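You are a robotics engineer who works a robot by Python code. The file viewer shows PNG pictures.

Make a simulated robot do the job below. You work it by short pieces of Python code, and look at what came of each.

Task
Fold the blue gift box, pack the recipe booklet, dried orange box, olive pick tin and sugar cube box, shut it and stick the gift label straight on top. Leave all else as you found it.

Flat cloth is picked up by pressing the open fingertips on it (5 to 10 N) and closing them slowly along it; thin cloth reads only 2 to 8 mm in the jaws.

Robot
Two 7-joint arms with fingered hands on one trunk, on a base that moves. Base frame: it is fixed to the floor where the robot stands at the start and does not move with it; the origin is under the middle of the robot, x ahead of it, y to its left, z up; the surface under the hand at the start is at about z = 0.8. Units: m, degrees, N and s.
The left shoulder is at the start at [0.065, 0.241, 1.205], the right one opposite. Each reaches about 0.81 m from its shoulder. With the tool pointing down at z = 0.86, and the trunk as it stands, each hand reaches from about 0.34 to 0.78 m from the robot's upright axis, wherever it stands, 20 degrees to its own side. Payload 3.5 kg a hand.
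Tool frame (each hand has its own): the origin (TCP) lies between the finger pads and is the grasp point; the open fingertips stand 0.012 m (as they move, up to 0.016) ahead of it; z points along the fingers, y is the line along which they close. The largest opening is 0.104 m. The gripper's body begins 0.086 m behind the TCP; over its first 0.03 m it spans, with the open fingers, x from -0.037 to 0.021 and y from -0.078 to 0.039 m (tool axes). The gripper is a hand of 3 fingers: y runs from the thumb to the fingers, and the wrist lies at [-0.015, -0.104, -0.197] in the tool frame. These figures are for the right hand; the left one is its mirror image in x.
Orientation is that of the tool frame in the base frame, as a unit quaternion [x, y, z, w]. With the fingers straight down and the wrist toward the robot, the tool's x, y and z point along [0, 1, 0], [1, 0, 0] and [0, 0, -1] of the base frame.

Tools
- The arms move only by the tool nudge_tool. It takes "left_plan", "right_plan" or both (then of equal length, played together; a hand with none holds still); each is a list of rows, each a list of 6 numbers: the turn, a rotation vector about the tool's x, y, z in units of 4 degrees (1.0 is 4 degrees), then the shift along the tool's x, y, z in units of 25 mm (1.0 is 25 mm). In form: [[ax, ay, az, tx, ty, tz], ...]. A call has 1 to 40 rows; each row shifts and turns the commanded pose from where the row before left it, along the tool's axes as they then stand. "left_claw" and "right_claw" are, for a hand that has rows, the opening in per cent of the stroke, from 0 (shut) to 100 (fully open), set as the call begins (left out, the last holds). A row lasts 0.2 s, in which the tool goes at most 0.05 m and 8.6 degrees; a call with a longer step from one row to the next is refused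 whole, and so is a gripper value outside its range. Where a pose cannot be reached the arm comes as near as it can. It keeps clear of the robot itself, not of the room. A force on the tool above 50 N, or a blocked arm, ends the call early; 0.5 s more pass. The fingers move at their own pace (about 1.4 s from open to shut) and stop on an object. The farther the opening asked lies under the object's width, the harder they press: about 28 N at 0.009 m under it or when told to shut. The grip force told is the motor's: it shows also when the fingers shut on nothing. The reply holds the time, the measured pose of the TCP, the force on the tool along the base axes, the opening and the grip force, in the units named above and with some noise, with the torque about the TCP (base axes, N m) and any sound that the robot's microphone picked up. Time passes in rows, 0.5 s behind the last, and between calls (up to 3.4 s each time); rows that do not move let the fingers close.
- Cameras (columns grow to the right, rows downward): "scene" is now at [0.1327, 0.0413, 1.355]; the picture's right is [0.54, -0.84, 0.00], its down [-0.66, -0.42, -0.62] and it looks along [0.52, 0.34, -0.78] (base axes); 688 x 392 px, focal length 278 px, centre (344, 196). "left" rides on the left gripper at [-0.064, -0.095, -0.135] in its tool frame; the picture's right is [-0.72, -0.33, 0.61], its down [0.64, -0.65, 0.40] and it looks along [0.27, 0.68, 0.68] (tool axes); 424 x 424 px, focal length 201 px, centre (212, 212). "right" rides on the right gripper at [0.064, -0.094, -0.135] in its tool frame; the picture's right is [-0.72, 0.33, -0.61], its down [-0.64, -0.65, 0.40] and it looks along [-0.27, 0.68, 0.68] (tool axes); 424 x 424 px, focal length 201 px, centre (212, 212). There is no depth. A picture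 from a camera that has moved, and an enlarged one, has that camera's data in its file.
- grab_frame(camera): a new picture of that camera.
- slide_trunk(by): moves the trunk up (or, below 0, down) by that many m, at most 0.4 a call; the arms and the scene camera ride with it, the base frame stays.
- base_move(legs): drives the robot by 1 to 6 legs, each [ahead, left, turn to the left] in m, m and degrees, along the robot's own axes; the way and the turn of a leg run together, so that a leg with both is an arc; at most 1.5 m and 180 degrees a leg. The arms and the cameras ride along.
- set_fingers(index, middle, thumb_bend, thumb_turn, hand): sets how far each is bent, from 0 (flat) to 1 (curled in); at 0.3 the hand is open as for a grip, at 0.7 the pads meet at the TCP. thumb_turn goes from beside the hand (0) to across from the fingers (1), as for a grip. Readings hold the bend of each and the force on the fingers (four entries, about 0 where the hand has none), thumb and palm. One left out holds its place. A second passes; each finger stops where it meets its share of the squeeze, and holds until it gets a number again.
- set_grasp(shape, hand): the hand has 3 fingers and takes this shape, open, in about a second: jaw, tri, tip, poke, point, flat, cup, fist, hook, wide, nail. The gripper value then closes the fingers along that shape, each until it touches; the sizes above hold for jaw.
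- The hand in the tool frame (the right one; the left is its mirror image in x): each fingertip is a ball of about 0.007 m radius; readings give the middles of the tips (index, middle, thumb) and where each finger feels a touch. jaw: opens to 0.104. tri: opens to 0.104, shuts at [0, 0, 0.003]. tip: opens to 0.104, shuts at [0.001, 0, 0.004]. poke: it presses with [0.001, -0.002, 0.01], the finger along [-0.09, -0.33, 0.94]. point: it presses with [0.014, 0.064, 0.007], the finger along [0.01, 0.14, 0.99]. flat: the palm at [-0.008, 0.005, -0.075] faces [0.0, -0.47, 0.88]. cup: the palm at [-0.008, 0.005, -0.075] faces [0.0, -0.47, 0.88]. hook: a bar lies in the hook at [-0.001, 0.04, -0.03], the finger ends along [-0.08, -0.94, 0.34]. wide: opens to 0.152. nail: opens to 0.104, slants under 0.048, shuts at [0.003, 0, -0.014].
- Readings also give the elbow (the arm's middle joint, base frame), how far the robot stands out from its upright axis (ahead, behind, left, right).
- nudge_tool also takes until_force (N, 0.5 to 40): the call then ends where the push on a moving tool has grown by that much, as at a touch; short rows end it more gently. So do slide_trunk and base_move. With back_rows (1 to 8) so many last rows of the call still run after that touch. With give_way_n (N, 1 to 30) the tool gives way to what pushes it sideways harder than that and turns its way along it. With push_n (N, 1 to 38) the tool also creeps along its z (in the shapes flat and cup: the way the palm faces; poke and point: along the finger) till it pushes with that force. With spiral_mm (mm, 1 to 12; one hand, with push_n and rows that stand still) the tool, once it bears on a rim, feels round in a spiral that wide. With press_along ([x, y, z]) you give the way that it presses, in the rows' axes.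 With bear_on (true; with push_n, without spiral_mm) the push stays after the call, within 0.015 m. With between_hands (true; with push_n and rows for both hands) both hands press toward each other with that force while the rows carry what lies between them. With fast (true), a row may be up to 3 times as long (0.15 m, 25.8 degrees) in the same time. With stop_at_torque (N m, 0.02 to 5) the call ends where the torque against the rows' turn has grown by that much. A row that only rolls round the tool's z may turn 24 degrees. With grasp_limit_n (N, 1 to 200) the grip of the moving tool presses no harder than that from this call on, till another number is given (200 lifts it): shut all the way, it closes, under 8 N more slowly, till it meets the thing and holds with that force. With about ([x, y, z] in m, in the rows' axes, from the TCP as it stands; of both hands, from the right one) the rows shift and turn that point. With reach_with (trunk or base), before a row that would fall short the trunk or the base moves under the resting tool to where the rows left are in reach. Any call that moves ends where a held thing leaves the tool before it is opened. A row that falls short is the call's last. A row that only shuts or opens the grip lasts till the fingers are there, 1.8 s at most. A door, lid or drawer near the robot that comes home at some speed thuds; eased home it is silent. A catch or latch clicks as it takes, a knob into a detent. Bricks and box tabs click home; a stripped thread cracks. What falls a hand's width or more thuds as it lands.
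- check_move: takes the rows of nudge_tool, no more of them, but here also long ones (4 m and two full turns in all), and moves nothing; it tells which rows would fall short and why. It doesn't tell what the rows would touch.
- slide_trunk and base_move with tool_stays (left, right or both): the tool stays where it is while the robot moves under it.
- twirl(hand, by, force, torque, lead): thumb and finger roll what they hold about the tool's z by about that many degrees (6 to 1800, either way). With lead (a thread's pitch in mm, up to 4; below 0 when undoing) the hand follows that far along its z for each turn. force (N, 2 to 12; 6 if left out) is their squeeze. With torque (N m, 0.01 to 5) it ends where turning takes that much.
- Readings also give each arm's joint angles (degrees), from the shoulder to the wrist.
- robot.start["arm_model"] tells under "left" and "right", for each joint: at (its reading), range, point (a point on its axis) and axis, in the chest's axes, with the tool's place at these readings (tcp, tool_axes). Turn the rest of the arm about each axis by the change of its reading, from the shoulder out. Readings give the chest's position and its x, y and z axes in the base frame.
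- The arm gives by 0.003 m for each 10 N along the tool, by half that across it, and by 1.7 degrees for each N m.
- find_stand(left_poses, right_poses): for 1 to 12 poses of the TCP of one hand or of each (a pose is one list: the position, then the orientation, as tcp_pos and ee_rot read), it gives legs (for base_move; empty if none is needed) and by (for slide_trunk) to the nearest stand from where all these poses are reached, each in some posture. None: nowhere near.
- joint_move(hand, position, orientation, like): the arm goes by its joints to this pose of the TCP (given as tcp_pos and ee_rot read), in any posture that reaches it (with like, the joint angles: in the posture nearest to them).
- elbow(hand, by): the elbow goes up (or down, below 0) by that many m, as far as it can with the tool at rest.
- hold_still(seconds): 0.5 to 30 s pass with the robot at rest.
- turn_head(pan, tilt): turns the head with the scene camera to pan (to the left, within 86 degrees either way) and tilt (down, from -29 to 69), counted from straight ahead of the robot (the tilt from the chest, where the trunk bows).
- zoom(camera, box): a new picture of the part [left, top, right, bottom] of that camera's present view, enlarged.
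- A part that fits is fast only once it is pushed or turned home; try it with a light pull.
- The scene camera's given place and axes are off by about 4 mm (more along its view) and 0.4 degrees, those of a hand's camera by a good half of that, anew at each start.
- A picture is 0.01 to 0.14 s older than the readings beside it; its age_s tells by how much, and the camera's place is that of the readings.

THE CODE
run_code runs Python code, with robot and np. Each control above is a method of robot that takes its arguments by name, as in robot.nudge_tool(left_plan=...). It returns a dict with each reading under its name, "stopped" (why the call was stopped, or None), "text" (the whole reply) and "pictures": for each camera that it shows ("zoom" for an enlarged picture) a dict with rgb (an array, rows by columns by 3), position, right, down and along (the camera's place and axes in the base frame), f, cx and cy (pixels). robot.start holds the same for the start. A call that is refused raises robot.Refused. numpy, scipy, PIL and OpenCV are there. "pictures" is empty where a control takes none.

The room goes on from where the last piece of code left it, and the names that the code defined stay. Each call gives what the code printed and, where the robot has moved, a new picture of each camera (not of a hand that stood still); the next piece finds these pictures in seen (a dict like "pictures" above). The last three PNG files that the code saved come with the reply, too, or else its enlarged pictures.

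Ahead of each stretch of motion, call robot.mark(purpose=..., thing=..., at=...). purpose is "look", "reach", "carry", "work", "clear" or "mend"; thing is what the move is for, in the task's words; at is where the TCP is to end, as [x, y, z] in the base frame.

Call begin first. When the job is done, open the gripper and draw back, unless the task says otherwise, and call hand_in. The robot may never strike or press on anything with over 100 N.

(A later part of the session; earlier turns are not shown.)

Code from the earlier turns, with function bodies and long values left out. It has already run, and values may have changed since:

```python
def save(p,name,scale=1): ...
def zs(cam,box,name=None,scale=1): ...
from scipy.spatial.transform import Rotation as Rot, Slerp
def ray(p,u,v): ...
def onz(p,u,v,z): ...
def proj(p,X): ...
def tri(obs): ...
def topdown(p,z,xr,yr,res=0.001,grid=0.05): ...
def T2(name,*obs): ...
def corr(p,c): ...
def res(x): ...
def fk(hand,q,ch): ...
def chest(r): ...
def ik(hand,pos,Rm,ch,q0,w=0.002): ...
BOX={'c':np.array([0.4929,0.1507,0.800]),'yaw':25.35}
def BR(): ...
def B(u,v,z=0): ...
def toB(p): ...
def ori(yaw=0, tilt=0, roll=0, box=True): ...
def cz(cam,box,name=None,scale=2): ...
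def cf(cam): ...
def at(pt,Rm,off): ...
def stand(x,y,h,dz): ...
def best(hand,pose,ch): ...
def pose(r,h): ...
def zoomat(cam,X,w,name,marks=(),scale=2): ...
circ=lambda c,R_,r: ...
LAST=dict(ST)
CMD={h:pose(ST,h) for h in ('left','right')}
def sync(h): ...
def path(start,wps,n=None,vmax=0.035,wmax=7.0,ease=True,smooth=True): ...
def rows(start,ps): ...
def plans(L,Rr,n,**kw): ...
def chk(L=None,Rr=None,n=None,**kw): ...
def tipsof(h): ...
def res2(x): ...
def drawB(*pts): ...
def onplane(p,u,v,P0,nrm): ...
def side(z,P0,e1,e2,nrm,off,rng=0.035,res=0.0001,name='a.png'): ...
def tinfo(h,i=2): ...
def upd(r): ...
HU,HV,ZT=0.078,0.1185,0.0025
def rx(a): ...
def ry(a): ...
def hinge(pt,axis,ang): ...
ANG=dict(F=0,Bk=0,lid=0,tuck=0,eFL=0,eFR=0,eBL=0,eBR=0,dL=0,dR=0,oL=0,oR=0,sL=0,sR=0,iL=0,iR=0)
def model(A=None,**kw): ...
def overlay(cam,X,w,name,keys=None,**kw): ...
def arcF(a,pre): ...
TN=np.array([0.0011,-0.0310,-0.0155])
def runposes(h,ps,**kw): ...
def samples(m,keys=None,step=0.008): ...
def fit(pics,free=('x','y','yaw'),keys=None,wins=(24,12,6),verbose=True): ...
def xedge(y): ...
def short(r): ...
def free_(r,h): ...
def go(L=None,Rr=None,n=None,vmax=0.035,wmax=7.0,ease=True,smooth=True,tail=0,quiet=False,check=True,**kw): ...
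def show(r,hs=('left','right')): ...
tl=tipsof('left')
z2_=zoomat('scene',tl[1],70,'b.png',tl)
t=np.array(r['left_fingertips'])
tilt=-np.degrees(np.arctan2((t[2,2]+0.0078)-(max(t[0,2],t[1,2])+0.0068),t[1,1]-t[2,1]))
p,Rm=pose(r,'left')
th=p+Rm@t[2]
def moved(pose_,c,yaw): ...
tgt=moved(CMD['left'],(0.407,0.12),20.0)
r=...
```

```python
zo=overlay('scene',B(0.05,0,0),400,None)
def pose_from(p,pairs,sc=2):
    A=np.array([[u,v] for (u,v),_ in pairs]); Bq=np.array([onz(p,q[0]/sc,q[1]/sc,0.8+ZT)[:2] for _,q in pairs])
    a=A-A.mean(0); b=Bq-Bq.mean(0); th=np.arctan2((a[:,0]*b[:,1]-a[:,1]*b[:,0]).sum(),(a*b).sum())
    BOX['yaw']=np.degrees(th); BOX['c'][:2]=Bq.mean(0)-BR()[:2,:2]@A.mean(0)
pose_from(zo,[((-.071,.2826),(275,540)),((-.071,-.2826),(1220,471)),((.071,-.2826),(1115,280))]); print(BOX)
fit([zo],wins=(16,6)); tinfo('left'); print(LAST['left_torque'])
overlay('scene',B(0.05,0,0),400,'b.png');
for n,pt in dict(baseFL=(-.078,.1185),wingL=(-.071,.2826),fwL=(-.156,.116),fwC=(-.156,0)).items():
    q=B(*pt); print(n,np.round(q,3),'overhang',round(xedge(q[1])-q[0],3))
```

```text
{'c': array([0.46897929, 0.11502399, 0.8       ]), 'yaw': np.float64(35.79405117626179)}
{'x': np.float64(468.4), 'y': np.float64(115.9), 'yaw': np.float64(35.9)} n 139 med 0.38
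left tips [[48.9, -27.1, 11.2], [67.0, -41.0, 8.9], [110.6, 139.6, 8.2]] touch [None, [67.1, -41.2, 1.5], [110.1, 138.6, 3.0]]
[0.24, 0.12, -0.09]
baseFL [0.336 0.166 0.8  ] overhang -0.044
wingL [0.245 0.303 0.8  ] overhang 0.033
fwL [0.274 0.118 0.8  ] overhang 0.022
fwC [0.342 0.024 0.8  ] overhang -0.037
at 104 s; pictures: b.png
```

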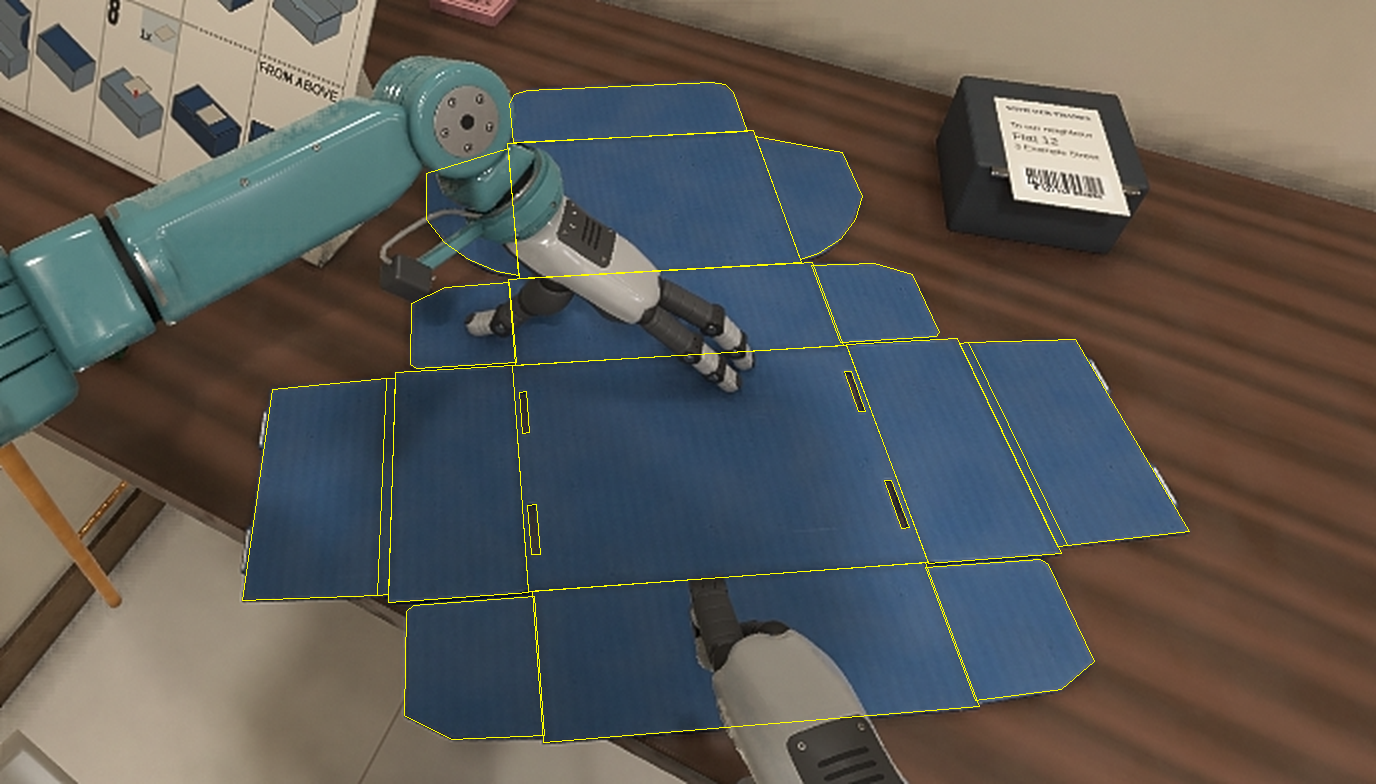

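```python
def about(pose_,off,rotvec_tool):
    p,Rm=pose_; pt=p+Rm@np.array(off); R2=Rm@Rot.from_rotvec(np.radians(rotvec_tool)).as_matrix(); return at(pt,R2,off)
robot.mark(purpose='mend',thing='blue gift box blank, until its front wall overhangs the table edge',at=moved(CMD['left'],(0.407,0.12),20.0)[0].tolist())
# +x turn of the tool lowers the fingers (y toward z)
r=go([about(CMD['left'],[0,0,-0.01],[1.8,0,0])],n=3,ease=False,tail=2,push_n=9); tinfo('left')
ff=r['left_finger forces']
if ff[0]+ff[1]>3.5:
    r=go([moved(CMD['left'],(0.407,0.12),20.0)],n=10,push_n=9)
    BOX['c'][:2]=(0.407,0.12); BOX['yaw']=20.0
    zo=overlay('scene',B(0.05,0,0),400,None); fit([zo],wins=(40,20,6)); tinfo('left')
    overlay('scene',B(0.05,0,0),400,'b.png');
```

```text
t 106.0 stopped: 
  left B [86.1 58.7 -7.2] err [ 0.8 -0.6  0.8] 1.7deg Fmean(B) [0.51 3.32 9.89] w 0.1623 g 5.1 ff [0.0, 8.0, 0.1, 0.0, 3.3, 0.0] q [38, 35, -34, 82, 73, -69, -53]
left tips [[49.4, -27.3, 11.8], [69.2, -39.6, 7.5], [110.3, 138.6, 8.9]] touch [None, [70.1, -39.8, 2.7], [110.8, 138.3, 2.5]]
t 108.5 stopped: 
  left B [52.2 72.5 -7.8] err [ 0.6  0.4 -0.6] 0.4deg F(B) [-0.88  1.51 10.9 ] w 0.162 g 5.9 ff [0.2, 6.5, 0.0, 0.0, 5.3, 0.0] q [38, 36, -37, 84, 78, -75, -65]
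{'x': np.float64(431.2), 'y': np.float64(96.2), 'yaw': np.float64(20.9)} n 32 med 1.28
left tips [[35.3, 4.6, 10.4], [58.7, -14.7, 8.8], [99.2, 168.1, 8.4]] touch [None, [58.5, -14.3, 4.0], [99.9, 168.2, 2.6]]
at 109 s; pictures: scene, left, b.png
```

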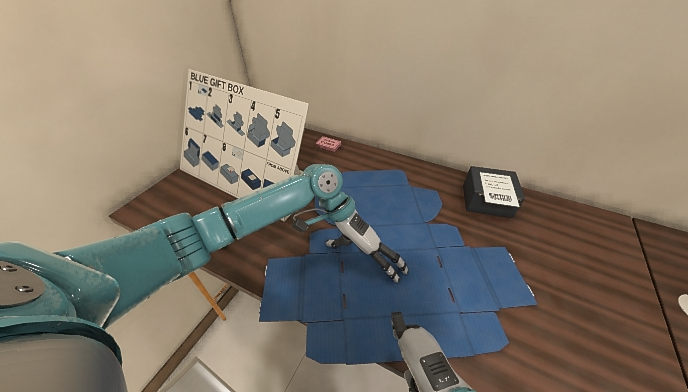

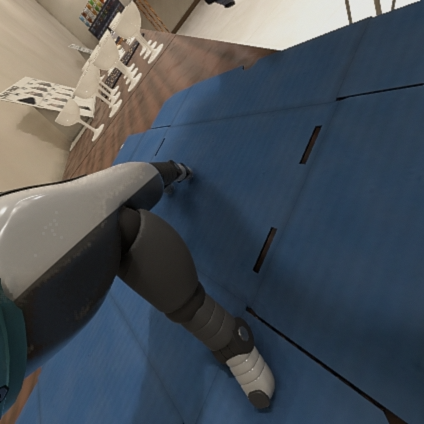

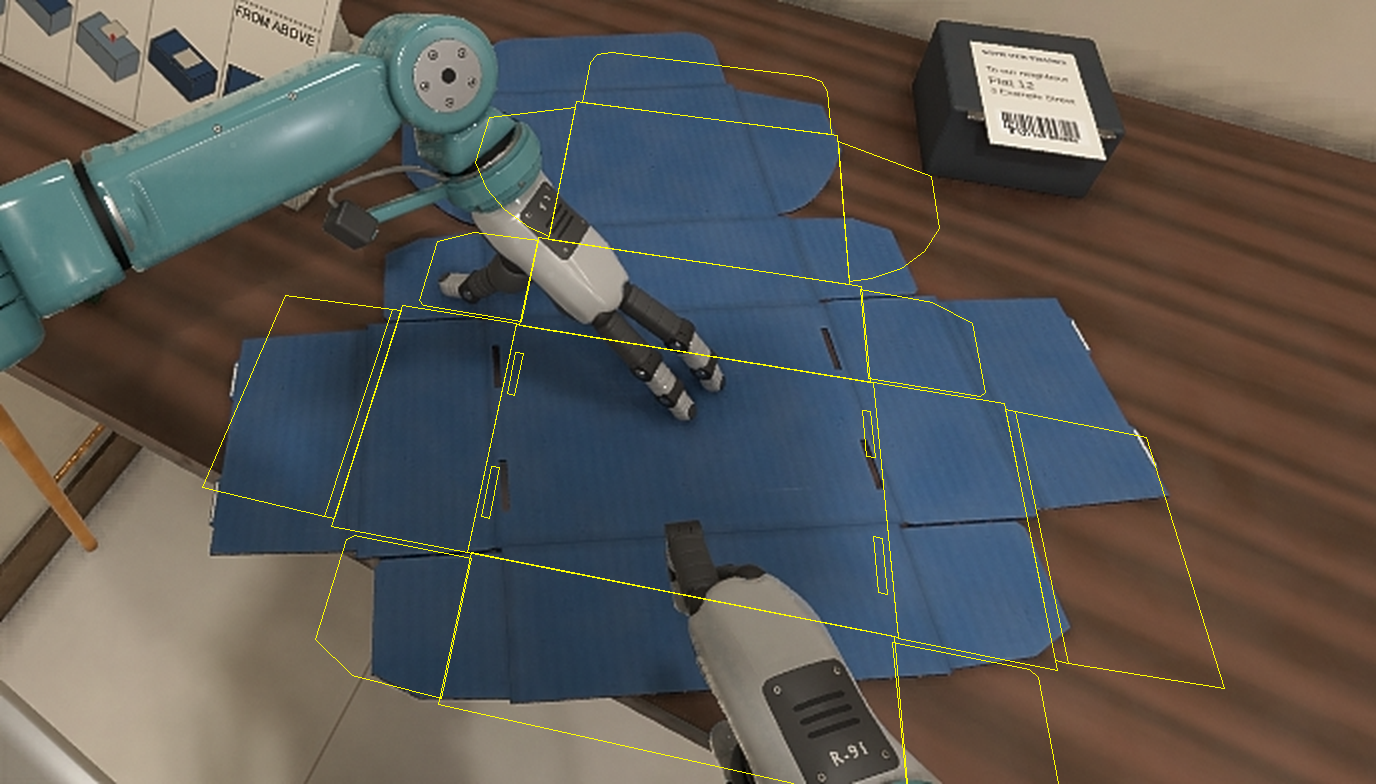

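```python
BOX['c'][:2]=(0.455,0.115); BOX['yaw']=34.5
zo=overlay('scene',B(0.05,0,0),400,None); fit([zo],wins=(40,20,6)); tinfo('left')
overlay('scene',B(0.05,0,0),400,'b.png');
for n,pt in dict(baseFL=(-.078,.1185),wingL=(-.071,.2826),fwL=(-.156,.116),fw09=(-.156,.09),fwC=(-.156,0)).items():
    q=B(*pt); print(n,np.round(q,3),'overhang',round(xedge(q[1])-q[0],3))
tl=tipsof('left'); zoomat('scene',tl[1],70,'a.png',tl); print(LAST['left_bend'],LAST['left_fingertips'],LAST.get('left_touch'))
```

```text
{'x': np.float64(459.2), 'y': np.float64(113.4), 'yaw': np.float64(35.2)} n 124 med 0.38
left tips [[2.6, -2.2, 10.4], [20.5, -26.7, 8.8], [105.1, 140.3, 8.4]] touch [None, [20.3, -26.3, 4.0], [105.8, 140.2, 2.6]]
baseFL [0.327 0.165 0.8  ] overhang -0.035
wingL [0.238 0.303 0.8  ] overhang 0.04
fwL [0.265 0.118 0.8  ] overhang 0.032
fw09 [0.28  0.097 0.8  ] overhang 0.019
fwC [0.332 0.023 0.8  ] overhang -0.026
[0.04, 0.04, 0.0, 1.0] [[-0.0109, 0.0913, -0.0197], [0.0172, 0.1027, -0.0181], [0.0011, -0.0838, -0.0149]] [None, [0.0168, 0.1025, -0.0133], [0.0017, -0.084, -0.0091]]
at 109 s; pictures: b.png, a.png
```

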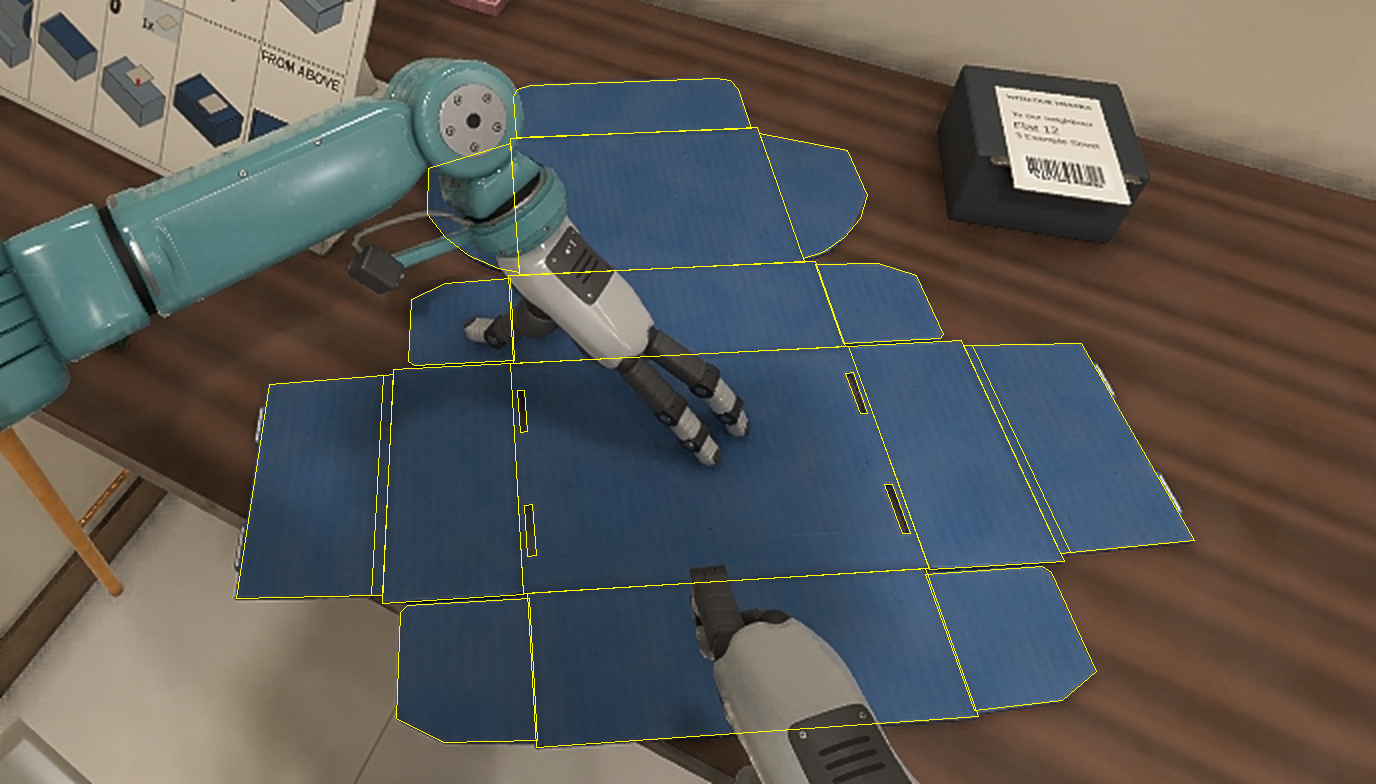

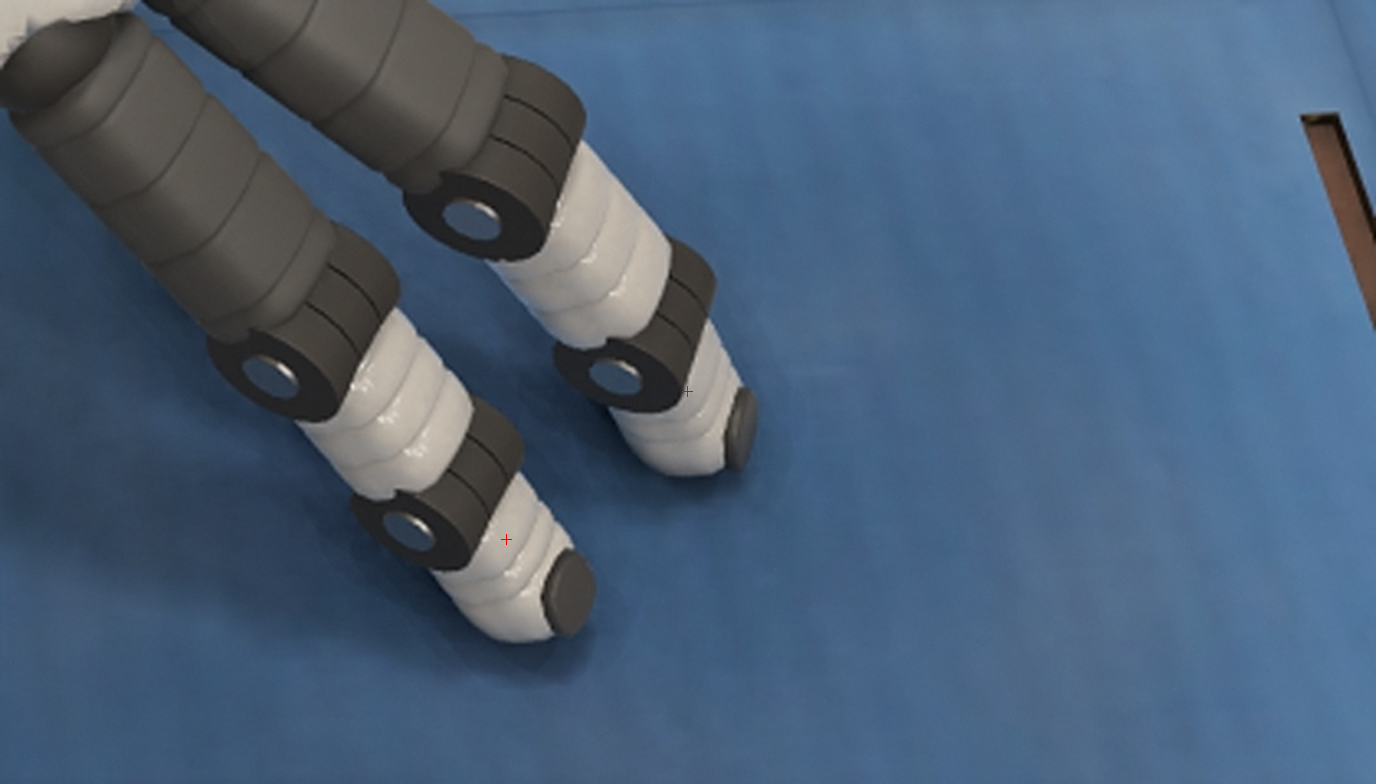

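```python
robot.mark(purpose='reach',thing='back wall and overhanging front wall of the blue gift box',at=B(0.12,0.055,-0.007).tolist())
r=upd(robot.slide_trunk(by=0.08)); sync('left'); sync('right'); show(r); print(r['chest position'],r['chest axes'],r['trunk travel left (down, up)'],r['left_fingertips'],r['right_fingertips'])
Rr1=ori(20,24)
pre=at(B(-0.175,0.10,-0.002),Rr1,TN)
chk([(B(0.118,0.055,0.004),ori(-90,0))],[at(B(-0.185,0.07,0.05),Rr1,TN),pre,at(B(-0.165,0.105,-0.012),Rr1,TN),at(B(-0.148,0.105,-0.012),Rr1,TN)])
```

```text
t 109.6 stopped: the held thing left the tool; the commanded pose is now the measured one
  left B [59.6 68.8  7.2] err [0. 0. 0.] 0.0deg F(B) [-0.22  1.25 -0.4 ] w 0.1615 g 0.1 ff [0.1, 0.0, 0.1, 0.0, 0.0, 0.0] q [38, 35, -36, 84, 77, -76, -65]
  right B [-153.1   23.1   71.2] err [0. 0. 0.] 0.0deg F(B) [ 0.36 -0.87  0.2 ] w 0.0446 g 0.0 ff [0.0, 0.1, 0.0, 0.0, 0.0, 0.0] q [25, 27, -71, 130, -6, -60, 39]
[0.0407, 0.0006, 1.2241] [[0.9935, -0.0001, -0.1142], [0.0, 1.0, -0.0001], [0.1142, 0.0001, 0.9935]] [-0.319, 0.435] [[-0.0109, 0.0913, -0.0197], [0.0103, 0.0967, -0.013], [-0.0002, -0.0838, -0.0149]] [[0.0017, 0.0297, -0.0138], [-0.0088, -0.0039, -0.0463], [0.0012, -0.0296, -0.0148]]
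right hand would fall short: row 1, 2 (row 1: the arm would meet the robot's body; short by 0.014 m and 2.0 degrees; another posture of the arm reaches the last pose; with reach_with the robot looks for a place from which the rows are in reach)
left fingertips at the last pose, as now bent (base frame): [[0.567, 0.146, 0.824], [0.587, 0.153, 0.816], [0.474, 0.296, 0.819]]
right fingertips at the last pose, as now bent (base frame): [[0.308, 0.161, 0.811], [0.291, 0.118, 0.827], [0.277, 0.115, 0.787]]
at 110 s; pictures: scene, right, left
```

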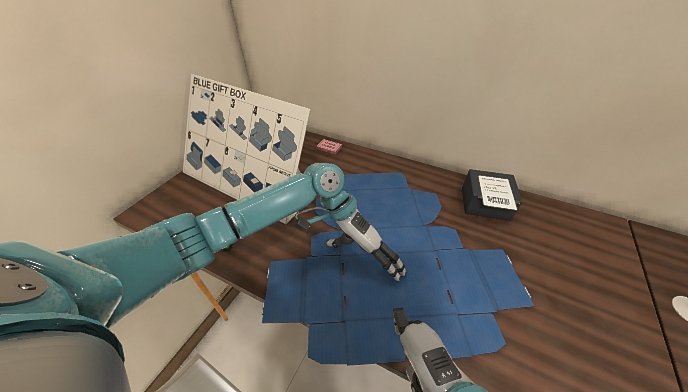

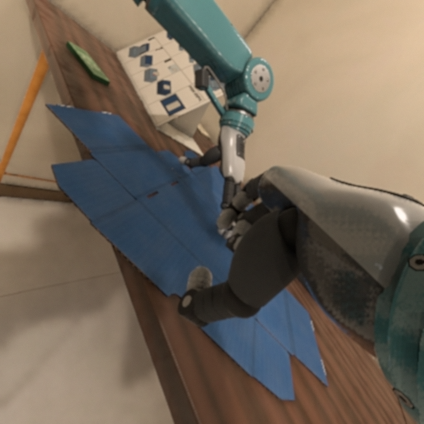

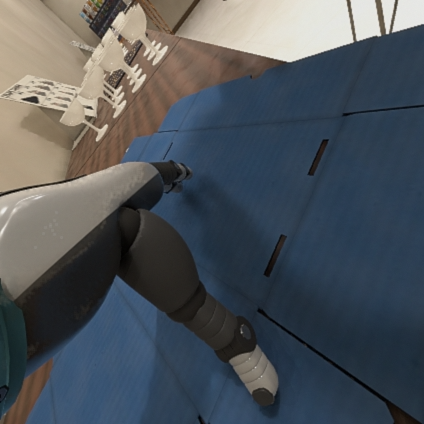

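```python
r=upd(robot.slide_trunk(by=0.06)); r=upd(robot.set_grasp(shape='jaw',hand='left')); sync('left'); sync('right'); show(r); print(r['chest position'],r['chest axes'])
TN=np.array([0.0012,-0.0298,-0.0149])
Rr1=ori(20,24)
pre=at(B(-0.175,0.10,-0.002),Rr1,TN)
Lb=(B(0.122,0.045,0.018),ori(-90,0.7))
chk([Lb],[at(B(-0.18,0.075,0.045),Rr1,TN),pre])
chk(None,[at(B(-0.18,0.075,0.045),Rr1,TN),pre,at(B(-0.165,0.105,-0.012),Rr1,TN),at(B(-0.148,0.105,-0.012),Rr1,TN),at(B(-0.13,0.09,0.07),Rr1,TN),at(B(-0.03,0.05,0.18),Rr1,TN)]);
```

```text
t 111.8 stopped: 
  left B [59.7 70.2 67.8] err [0. 0. 0.] 0.0deg F(B) [-0.05 -0.94 -1.  ] w 0.1012 g 0.1 ff [0.0, 0.0, 0.1, 0.1, 0.0, 0.1] q [37, 32, -34, 79, 75, -78, -68]
  right B [-153.    24.9  129.9] err [0. 0. 0.] 0.0deg F(B) [ 0.06  0.08 -0.2 ] w 0.0446 g 0.1 ff [0.0, 0.1, 0.0, 0.0, 0.0, 0.1] q [9, 20, -56, 128, 0, -58, 19]
[0.0253, -0.0006, 1.2834] [[0.9973, 0.0, -0.0729], [0.0, 1.0, 0.0], [0.0729, 0.0, 0.9973]]
every row is in reach
left fingertips at the last pose, as now bent (base frame): [[0.562, 0.168, 0.816], [0.576, 0.177, 0.814], [0.496, 0.268, 0.816]]
right fingertips at the last pose, as now bent (base frame): [[0.29, 0.138, 0.822], [0.273, 0.096, 0.839], [0.258, 0.093, 0.799]]
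every row is in reach
right fingertips at the last pose, as now bent (base frame): [[0.437, 0.181, 1.004], [0.42, 0.139, 1.021], [0.405, 0.136, 0.981]]
at 112 s; pictures: scene, right, left
```

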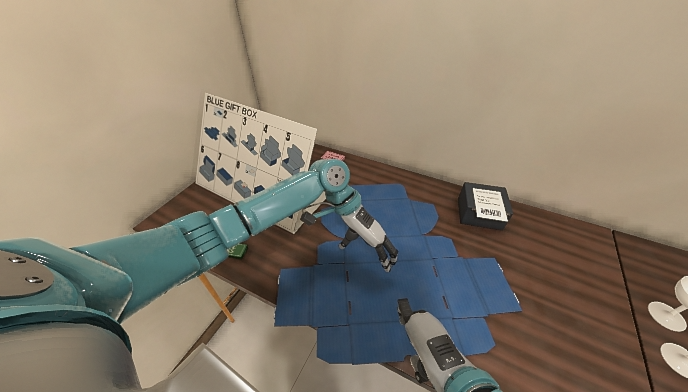

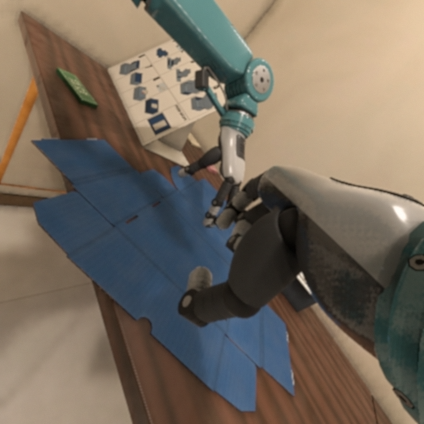

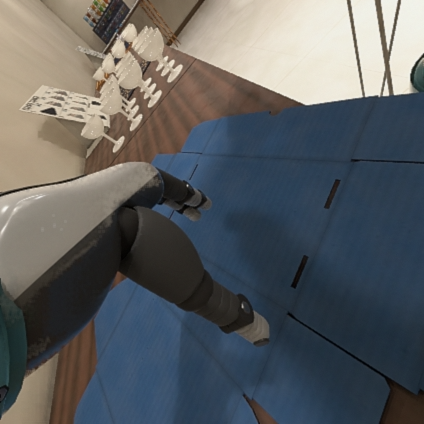

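```python
Rr1=ori(20,27)
pre=at(B(-0.176,0.10,0.0),Rr1,TN)
r=go([(B(0.11,0.05,0.04),ori(-96,0.5)),Lb],[at(B(-0.182,0.08,0.05),Rr1,TN),pre])
r=go([(B(0.122,0.045,0.013),ori(-90,0.7))],n=2,ease=False,tail=4,push_n=14,bear_on=True); tinfo('left')
r=go(None,[at(B(-0.170,0.104,-0.012),Rr1,TN),at(B(-0.1485,0.105,-0.0125),Rr1,TN)],n=5,tail=2); tinfo('right')
zo=overlay('scene',B(0.05,0,0),400,None); fit([zo],wins=(12,6))
tc=tipsof('right')[2]; zoomat('right',tc,140,'a.png',[tc,model()['F']]);
```

```text
t 113.7 stopped: 
  left B [120.3  46.   17.8] err [-1.7  1.  -0.2] 0.2deg F(B) [0.62 0.18 0.  ] w 0.1019 g 0.1 ff [0.1, 0.0, 0.0, 0.0, 0.1, 0.1] q [35, 26, -30, 66, 64, -59, -51]
  right B [-144.5  111.6    1.3] err [-0.3  1.3  1. ] 0.2deg F(B) [-0.92 -0.09 -0.4 ] w 0.0446 g 0.0 ff [0.0, 0.0, 0.0, 0.0, 0.0, 0.1] q [3, 12, -61, 96, -10, -22, 17]
t 115.2 stopped: 
  left B [122.6  42.9  11.5] err [ 0.6 -2.1 -1.5] 1.3deg Fmean(B) [-3.69  3.98 15.37] w 0.1019 g 0.1 ff [0.1, 9.7, 0.0, 0.0, 3.3, 0.0] q [35, 26, -29, 63, 66, -58, -54]
left tips [[115.4, -16.6, 10.2], [134.1, -16.5, 9.7], [123.8, 103.2, 8.0]] touch [None, [131.9, -19.8, 2.2], [122.8, 102.6, 1.5]]
t 117.1 stopped: 
  right B [-118.4  114.2  -12.4] err [-1.7 -1.1 -0.2] 0.1deg Fmean(B) [ 0.22  0.15 -0.3 ] w 0.0446 g 0.0 ff [0.0, 0.0, 0.1, 0.0, 0.0, 0.1] q [6, 8, -61, 88, -10, -19, 17]
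right tips [[-100.1, 122.7, 13.4], [-138.5, 97.5, 27.1], [-149.9, 104.0, -12.7]] touch None
{'x': np.float64(459.3), 'y': np.float64(113.1), 'yaw': np.float64(35.2)} n 127 med 0.47
at 118 s; pictures: scene, right, left, a.png
```

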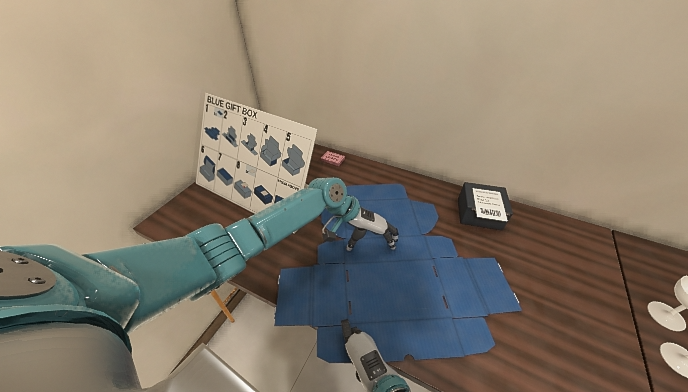

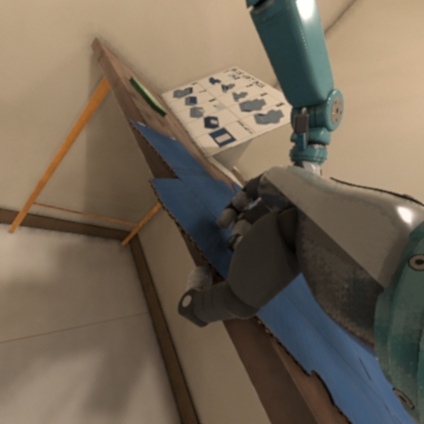

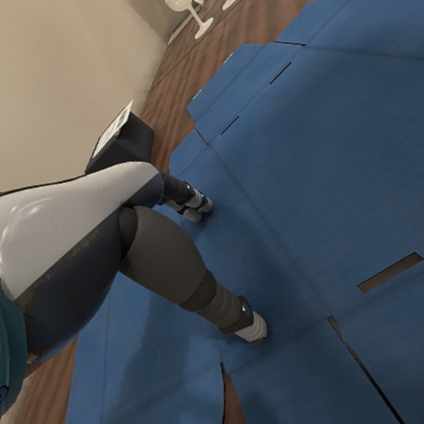

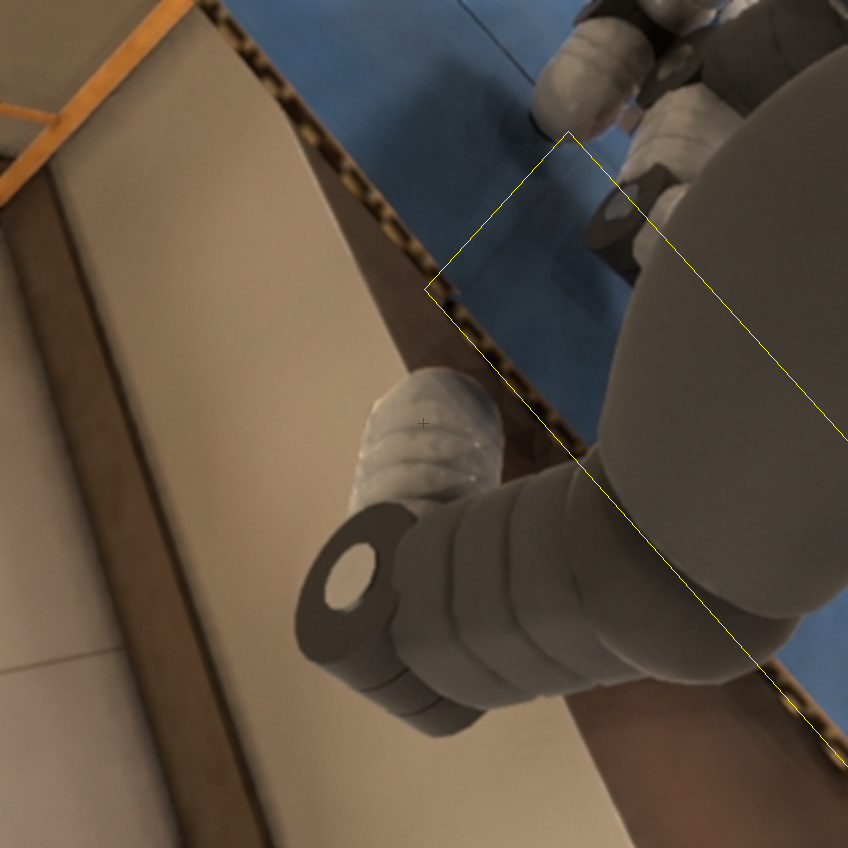

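```python
def arcB(th,v,depth,Rm):
    a=np.radians(th); s=0.234-depth
    return at(B(0.080-s*np.cos(a)-0.011*np.sin(a),v,0.0025+s*np.sin(a)-0.011*np.cos(a)),Rm,TN)
robot.mark(purpose='work',thing='fold the back crease of the blue gift box',at=arcB(60,0.06,0.026,Rr1)[0].tolist())
r=go(None,[arcB(0,0.104,0.008,Rr1),arcB(5,0.102,0.0095,Rr1),arcB(12,0.098,0.012,ori(18,27)),arcB(22,0.09,0.016,ori(15,27))],n=8,tail=4); tinfo('right')
zo=zoomat('scene',B(0.0,0,0.05),330,'b.png')
```

```text
t 120.9 stopped: 
  right B [-93.2  96.8  73.3] err [ 0.5 -0.7 -0.9] 0.2deg Fmean(B) [-1.01  0.44 -1.22] w 0.0446 g 0.0 ff [0.0, 0.1, 0.0, 0.0, 1.8, 0.0] q [8, 7, -59, 104, -8, -37, 16]
right tips [[-74.1, 103.7, 99.0], [-114.5, 81.8, 112.8], [-125.5, 89.3, 73.1]] touch [None, None, [-123.4, 89.4, 78.8]]
at 121 s; pictures: scene, right, left, b.png
```

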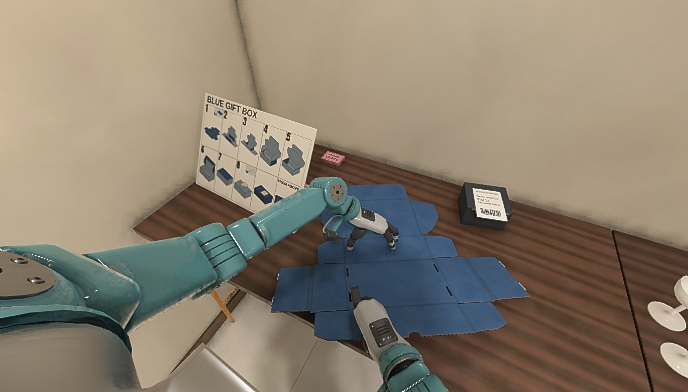

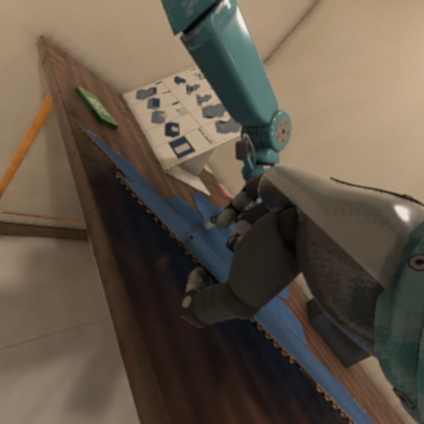

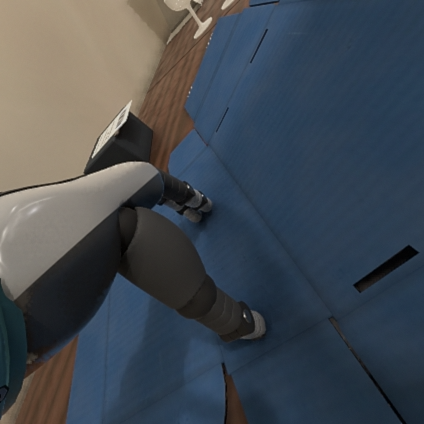

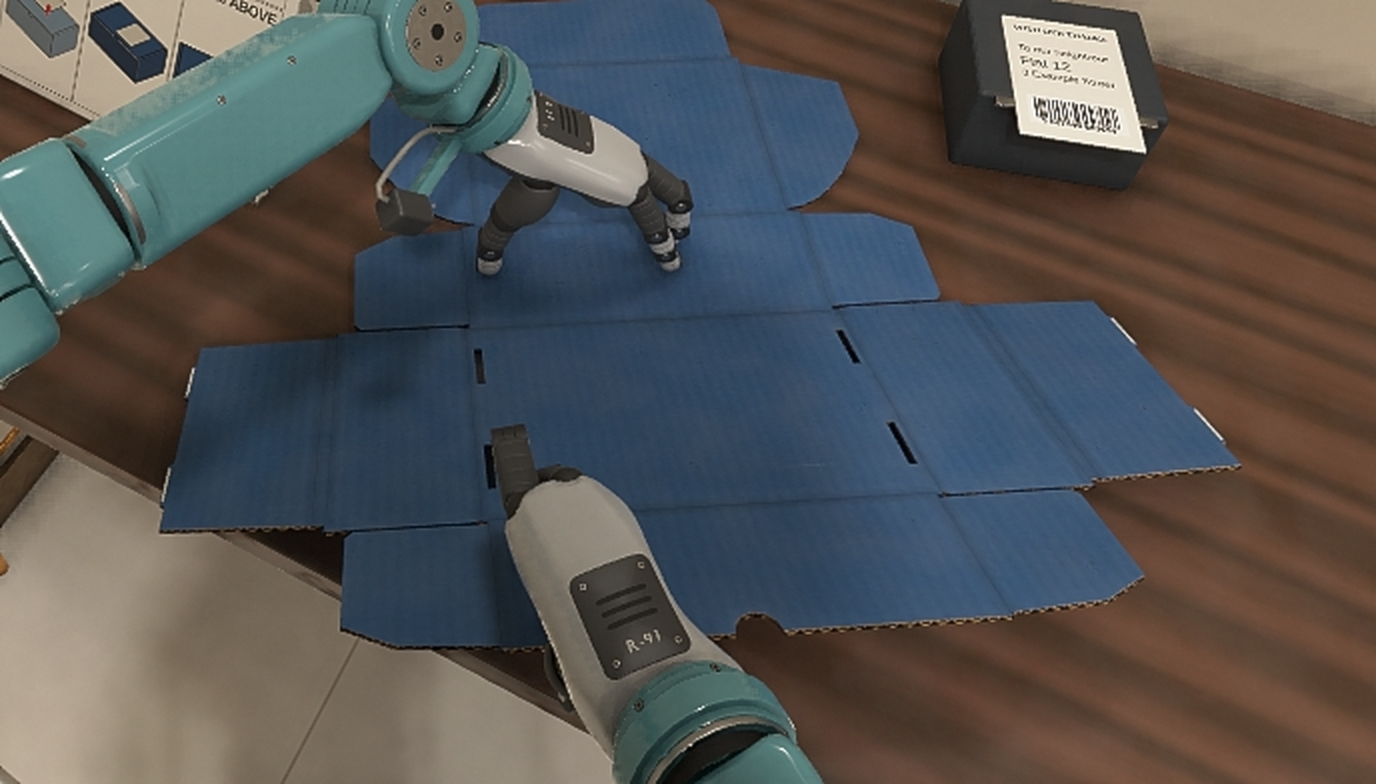

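```python
_B=B
def model(A=None,**kw):
    A=dict(ANG if A is None else A); A.update(kw); out={}
    vv=A.get('V',0)
    G=hinge((HU,0,ZT),(0,1,0),vv); Rb_=BR(); c_=BOX['c']
    def add(n,T,pts): 
        pts=np.array([[u,v,ZT,1] for u,v in pts+pts[:1]]); out[n]=(pts@(G@T).T)[:,:3]@Rb_.T+c_
    I=np.eye(4)
    add('base',I,[(-HU,-HV),(-HU,HV),(HU,HV),(HU,-HV)])
    TF=hinge((-HU,0,ZT),(0,1,0),A['F']); TB=hinge((HU,0,ZT),(0,-1,0),A['Bk']+vv)
    add('F',TF,[(-HU,-.1164),(-.156,-.1164),(-.156,.1164),(-HU,.1164)])
    add('Bk',TB,[(HU,-.1164),(.156,-.1164),(.156,.1164),(HU,.1164)])
    TL=TB@hinge((.156,0,ZT),(0,-1,0),A['lid']); add('lid',TL,[(.156,-.1083),(.3085,-.1083),(.3085,.1083),(.156,.1083)])
    TT=TL@hinge((.3085,0,ZT),(0,-1,0),A['tuck']); add('tuck',TT,[(.3085,-.103),(.362,-.103),(.374,-.098),(.379,-.086),(.379,.086),(.374,.098),(.362,.103),(.3085,.103)])
    for s,S in((1,'L'),(-1,'R')):
        for e,Tw,E in((-1,TF,'F'),(1,TB,'B')):
            add('e'+E+S,Tw@hinge((0,s*.1155,ZT),(s,0,0),A['e'+E+S]),[(e*u,s*v) for u,v in[(.081,.1155),(.081,.185),(.0843,.1888),(.1383,.1888),(.1512,.164),(.153,.1155)]])
        add('d'+S,TL@hinge((0,s*.1083,ZT),(s,0,0),A['d'+S]),[(u,s*v) for u,v in[(.159,.1083),(.164,.124),(.178,.146),(.197,.164),(.222,.178),(.275,.178),(.301,.1083)]])
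        To=hinge((0,s*HV,ZT),(s,0,0),A['o'+S]); add('o'+S,To,[(-.0785,s*HV),(-.0785,s*.1993),(.0785,s*.1993),(.0785,s*HV)])
        Ts=To@hinge((0,s*.1993,ZT),(s,0,0),A['s'+S]); add('s'+S,Ts,[(-.074,s*.1993),(-.074,s*.2055),(.074,s*.2055),(.074,s*.1993)])
        Ti=Ts@hinge((0,s*.2055,ZT),(s,0,0),A['i'+S]); add('i'+S,Ti,[(-.074,s*.2055),(-.071,s*.2826),(.071,s*.2826),(.074,s*.2055)])
        for e in(1,-1): add('slot%s%d'%(S,e),I,[(e*.025,s*.110),(e*.0565,s*.110),(e*.0565,s*.115),(e*.025,s*.115)])
    return out
ANG['V']=19; ANG['F']=6
fit([zo,cf('left')],free=('V','F'),wins=(20,10,5))
overlay('scene',B(0.0,0,0.05),330,'a.png')
r=go(None,[arcB(32,0.08,0.019,ori(12,27)),arcB(42,0.068,0.022,ori(9,27))],n=6,tail=4); tinfo('right')
ANG['V']+=20
zo=zoomat('scene',B(0.0,0,0.07),330,None); fit([zo],free=('V','F'),wins=(20,10,5))
overlay('scene',B(0.0,0,0.07),330,'b.png');
```

```text
{'V': np.float64(20.4), 'F': np.float64(4.0)} n 146 med 0.97
t 127.5 stopped: 
  right B [-50.5  72.5 135.6] err [ 1.3  0.5 -0.8] 0.2deg Fmean(B) [-0.84  0.9  -1.42] w 0.0447 g 0.0 ff [0.1, 0.0, 0.1, 0.0, 1.3, 0.0] q [14, 1, -56, 107, -8, -50, 17]
right tips [[-30.8, 77.5, 161.4], [-73.3, 60.1, 175.1], [-83.4, 68.4, 135.4]] touch [None, None, [-79.3, 68.1, 139.8]]
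{'V': np.float64(40.5), 'F': np.float64(3.9)} n 81 med 0.5
at 129 s; pictures: scene, right, a.png, b.png
```

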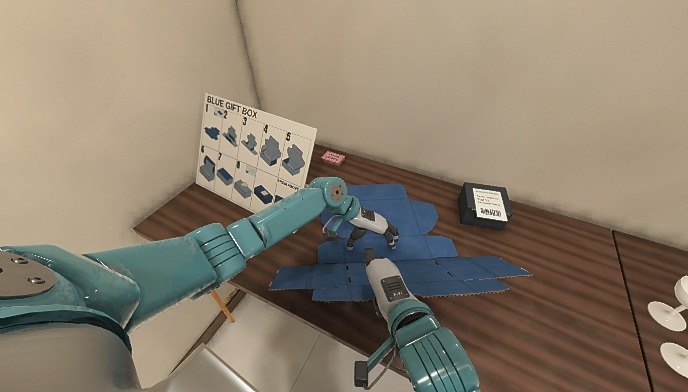

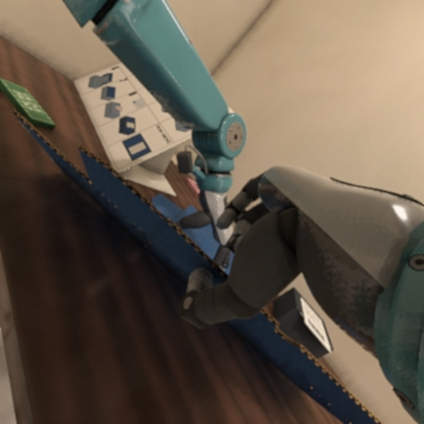

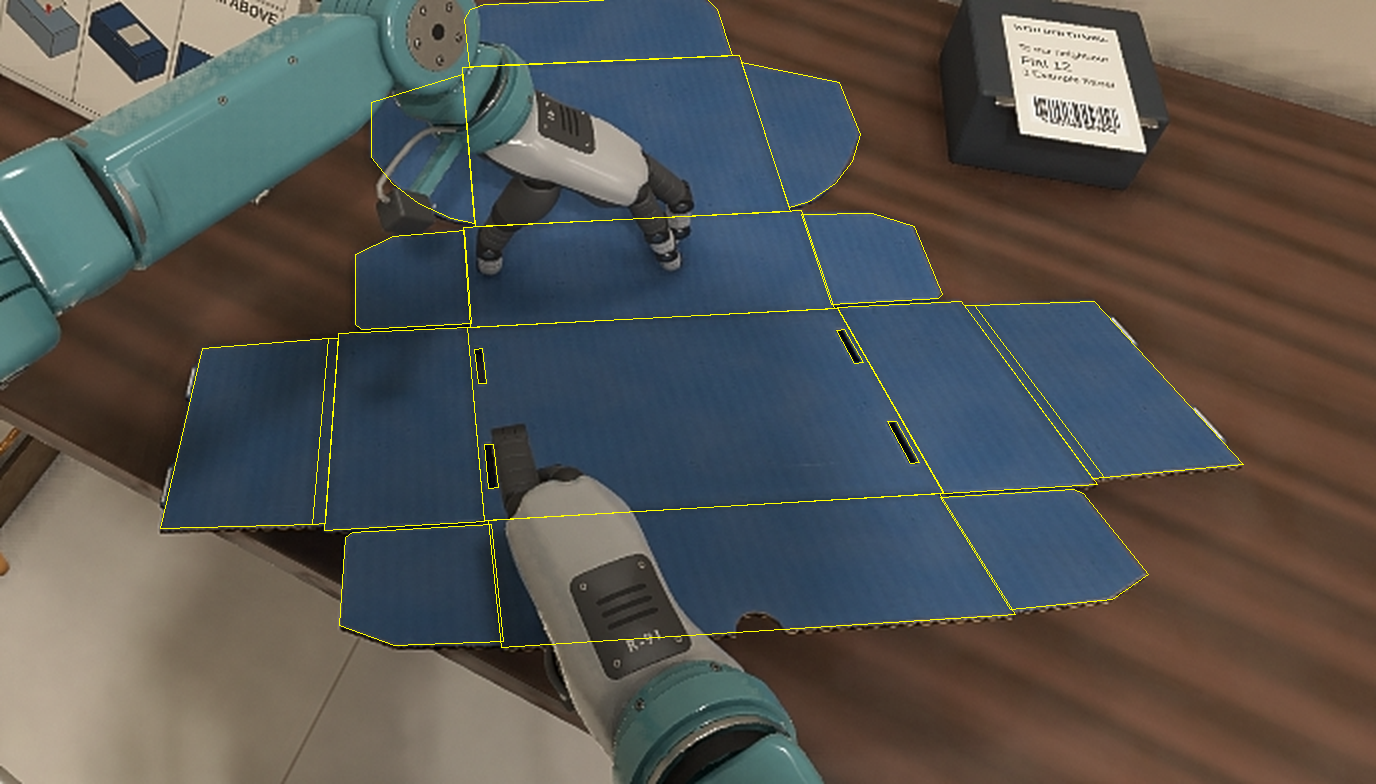

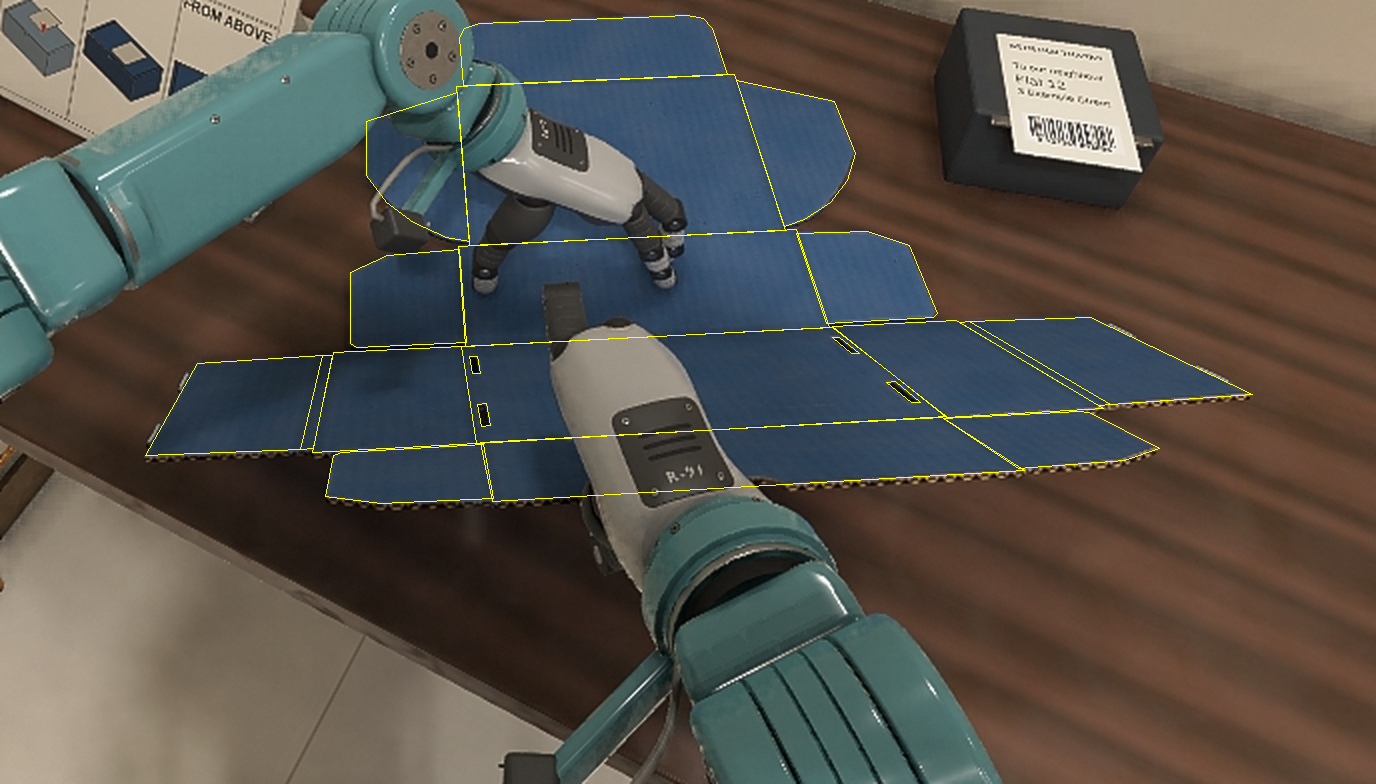

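```python
r=go(None,[arcB(52,0.035,0.025,ori(5,26)),arcB(61,-0.005,0.027,ori(2,24)),arcB(69,-0.04,0.028,ori(0,22))],n=8,tail=3); tinfo('right')
ANG['V']=67
zl=cf('left'); zr=cf('right'); zo=zoomat('scene',B(0.0,0,0.07),330,None); fit([zo,zr],free=('V','F'),wins=(12,6,4))
overlay('scene',B(0.0,0,0.07),330,'a.png')
r=go(None,[arcB(58,-0.045,0.026,ori(0,22)),arcB(47,-0.05,0.023,ori(0,22))],n=5,tail=3); tinfo('right')
ANG['V']=52;ANG['F']=0
zr=cf('right'); zo=zoomat('scene',B(0.0,0,0.07),330,None); fit([zo,zr],free=('V','F'),wins=(20,10,5))
overlay('scene',B(0.0,0,0.07),330,'b.png');
```

```text
t 134.0 stopped: 
  right B [ 31.3 -42.  187.3] err [ 2.2 -0.8 -0.9] 0.2deg Fmean(B) [-1.05  0.58 -0.34] w 0.0446 g 0.0 ff [0.0, 0.0, 0.0, 0.0, 1.3, 0.0] q [36, 1, -49, 96, 6, -60, 22]
right tips [[53.7, -40.2, 211.2], [10.4, -50.8, 228.8], [-1.7, -40.9, 189.9]] touch [None, None, [4.4, -41.3, 192.8]]
{'V': np.float64(66.3), 'F': np.float64(5.8)} n 296 med 1.5
t 138.3 stopped: 
  right B [-38.6 -52.5 147.8] err [ 0.1 -1.3  1.1] 0.2deg Fmean(B) [-0.17  0.13  0.05] w 0.0452 g 0.1 ff [0.0, 0.0, 0.0, 0.1, 0.4, 0.0] q [25, 11, -50, 108, 3, -57, 24]
right tips [[-16.3, -50.7, 171.7], [-59.6, -61.3, 189.3], [-71.6, -51.4, 150.4]] touch [None, None, [-66.7, -51.2, 154.5]]
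{'V': np.float64(52.5), 'F': np.float64(-4.8)} n 74 med 0.5
at 141 s; pictures: scene, right, a.png, b.png
```

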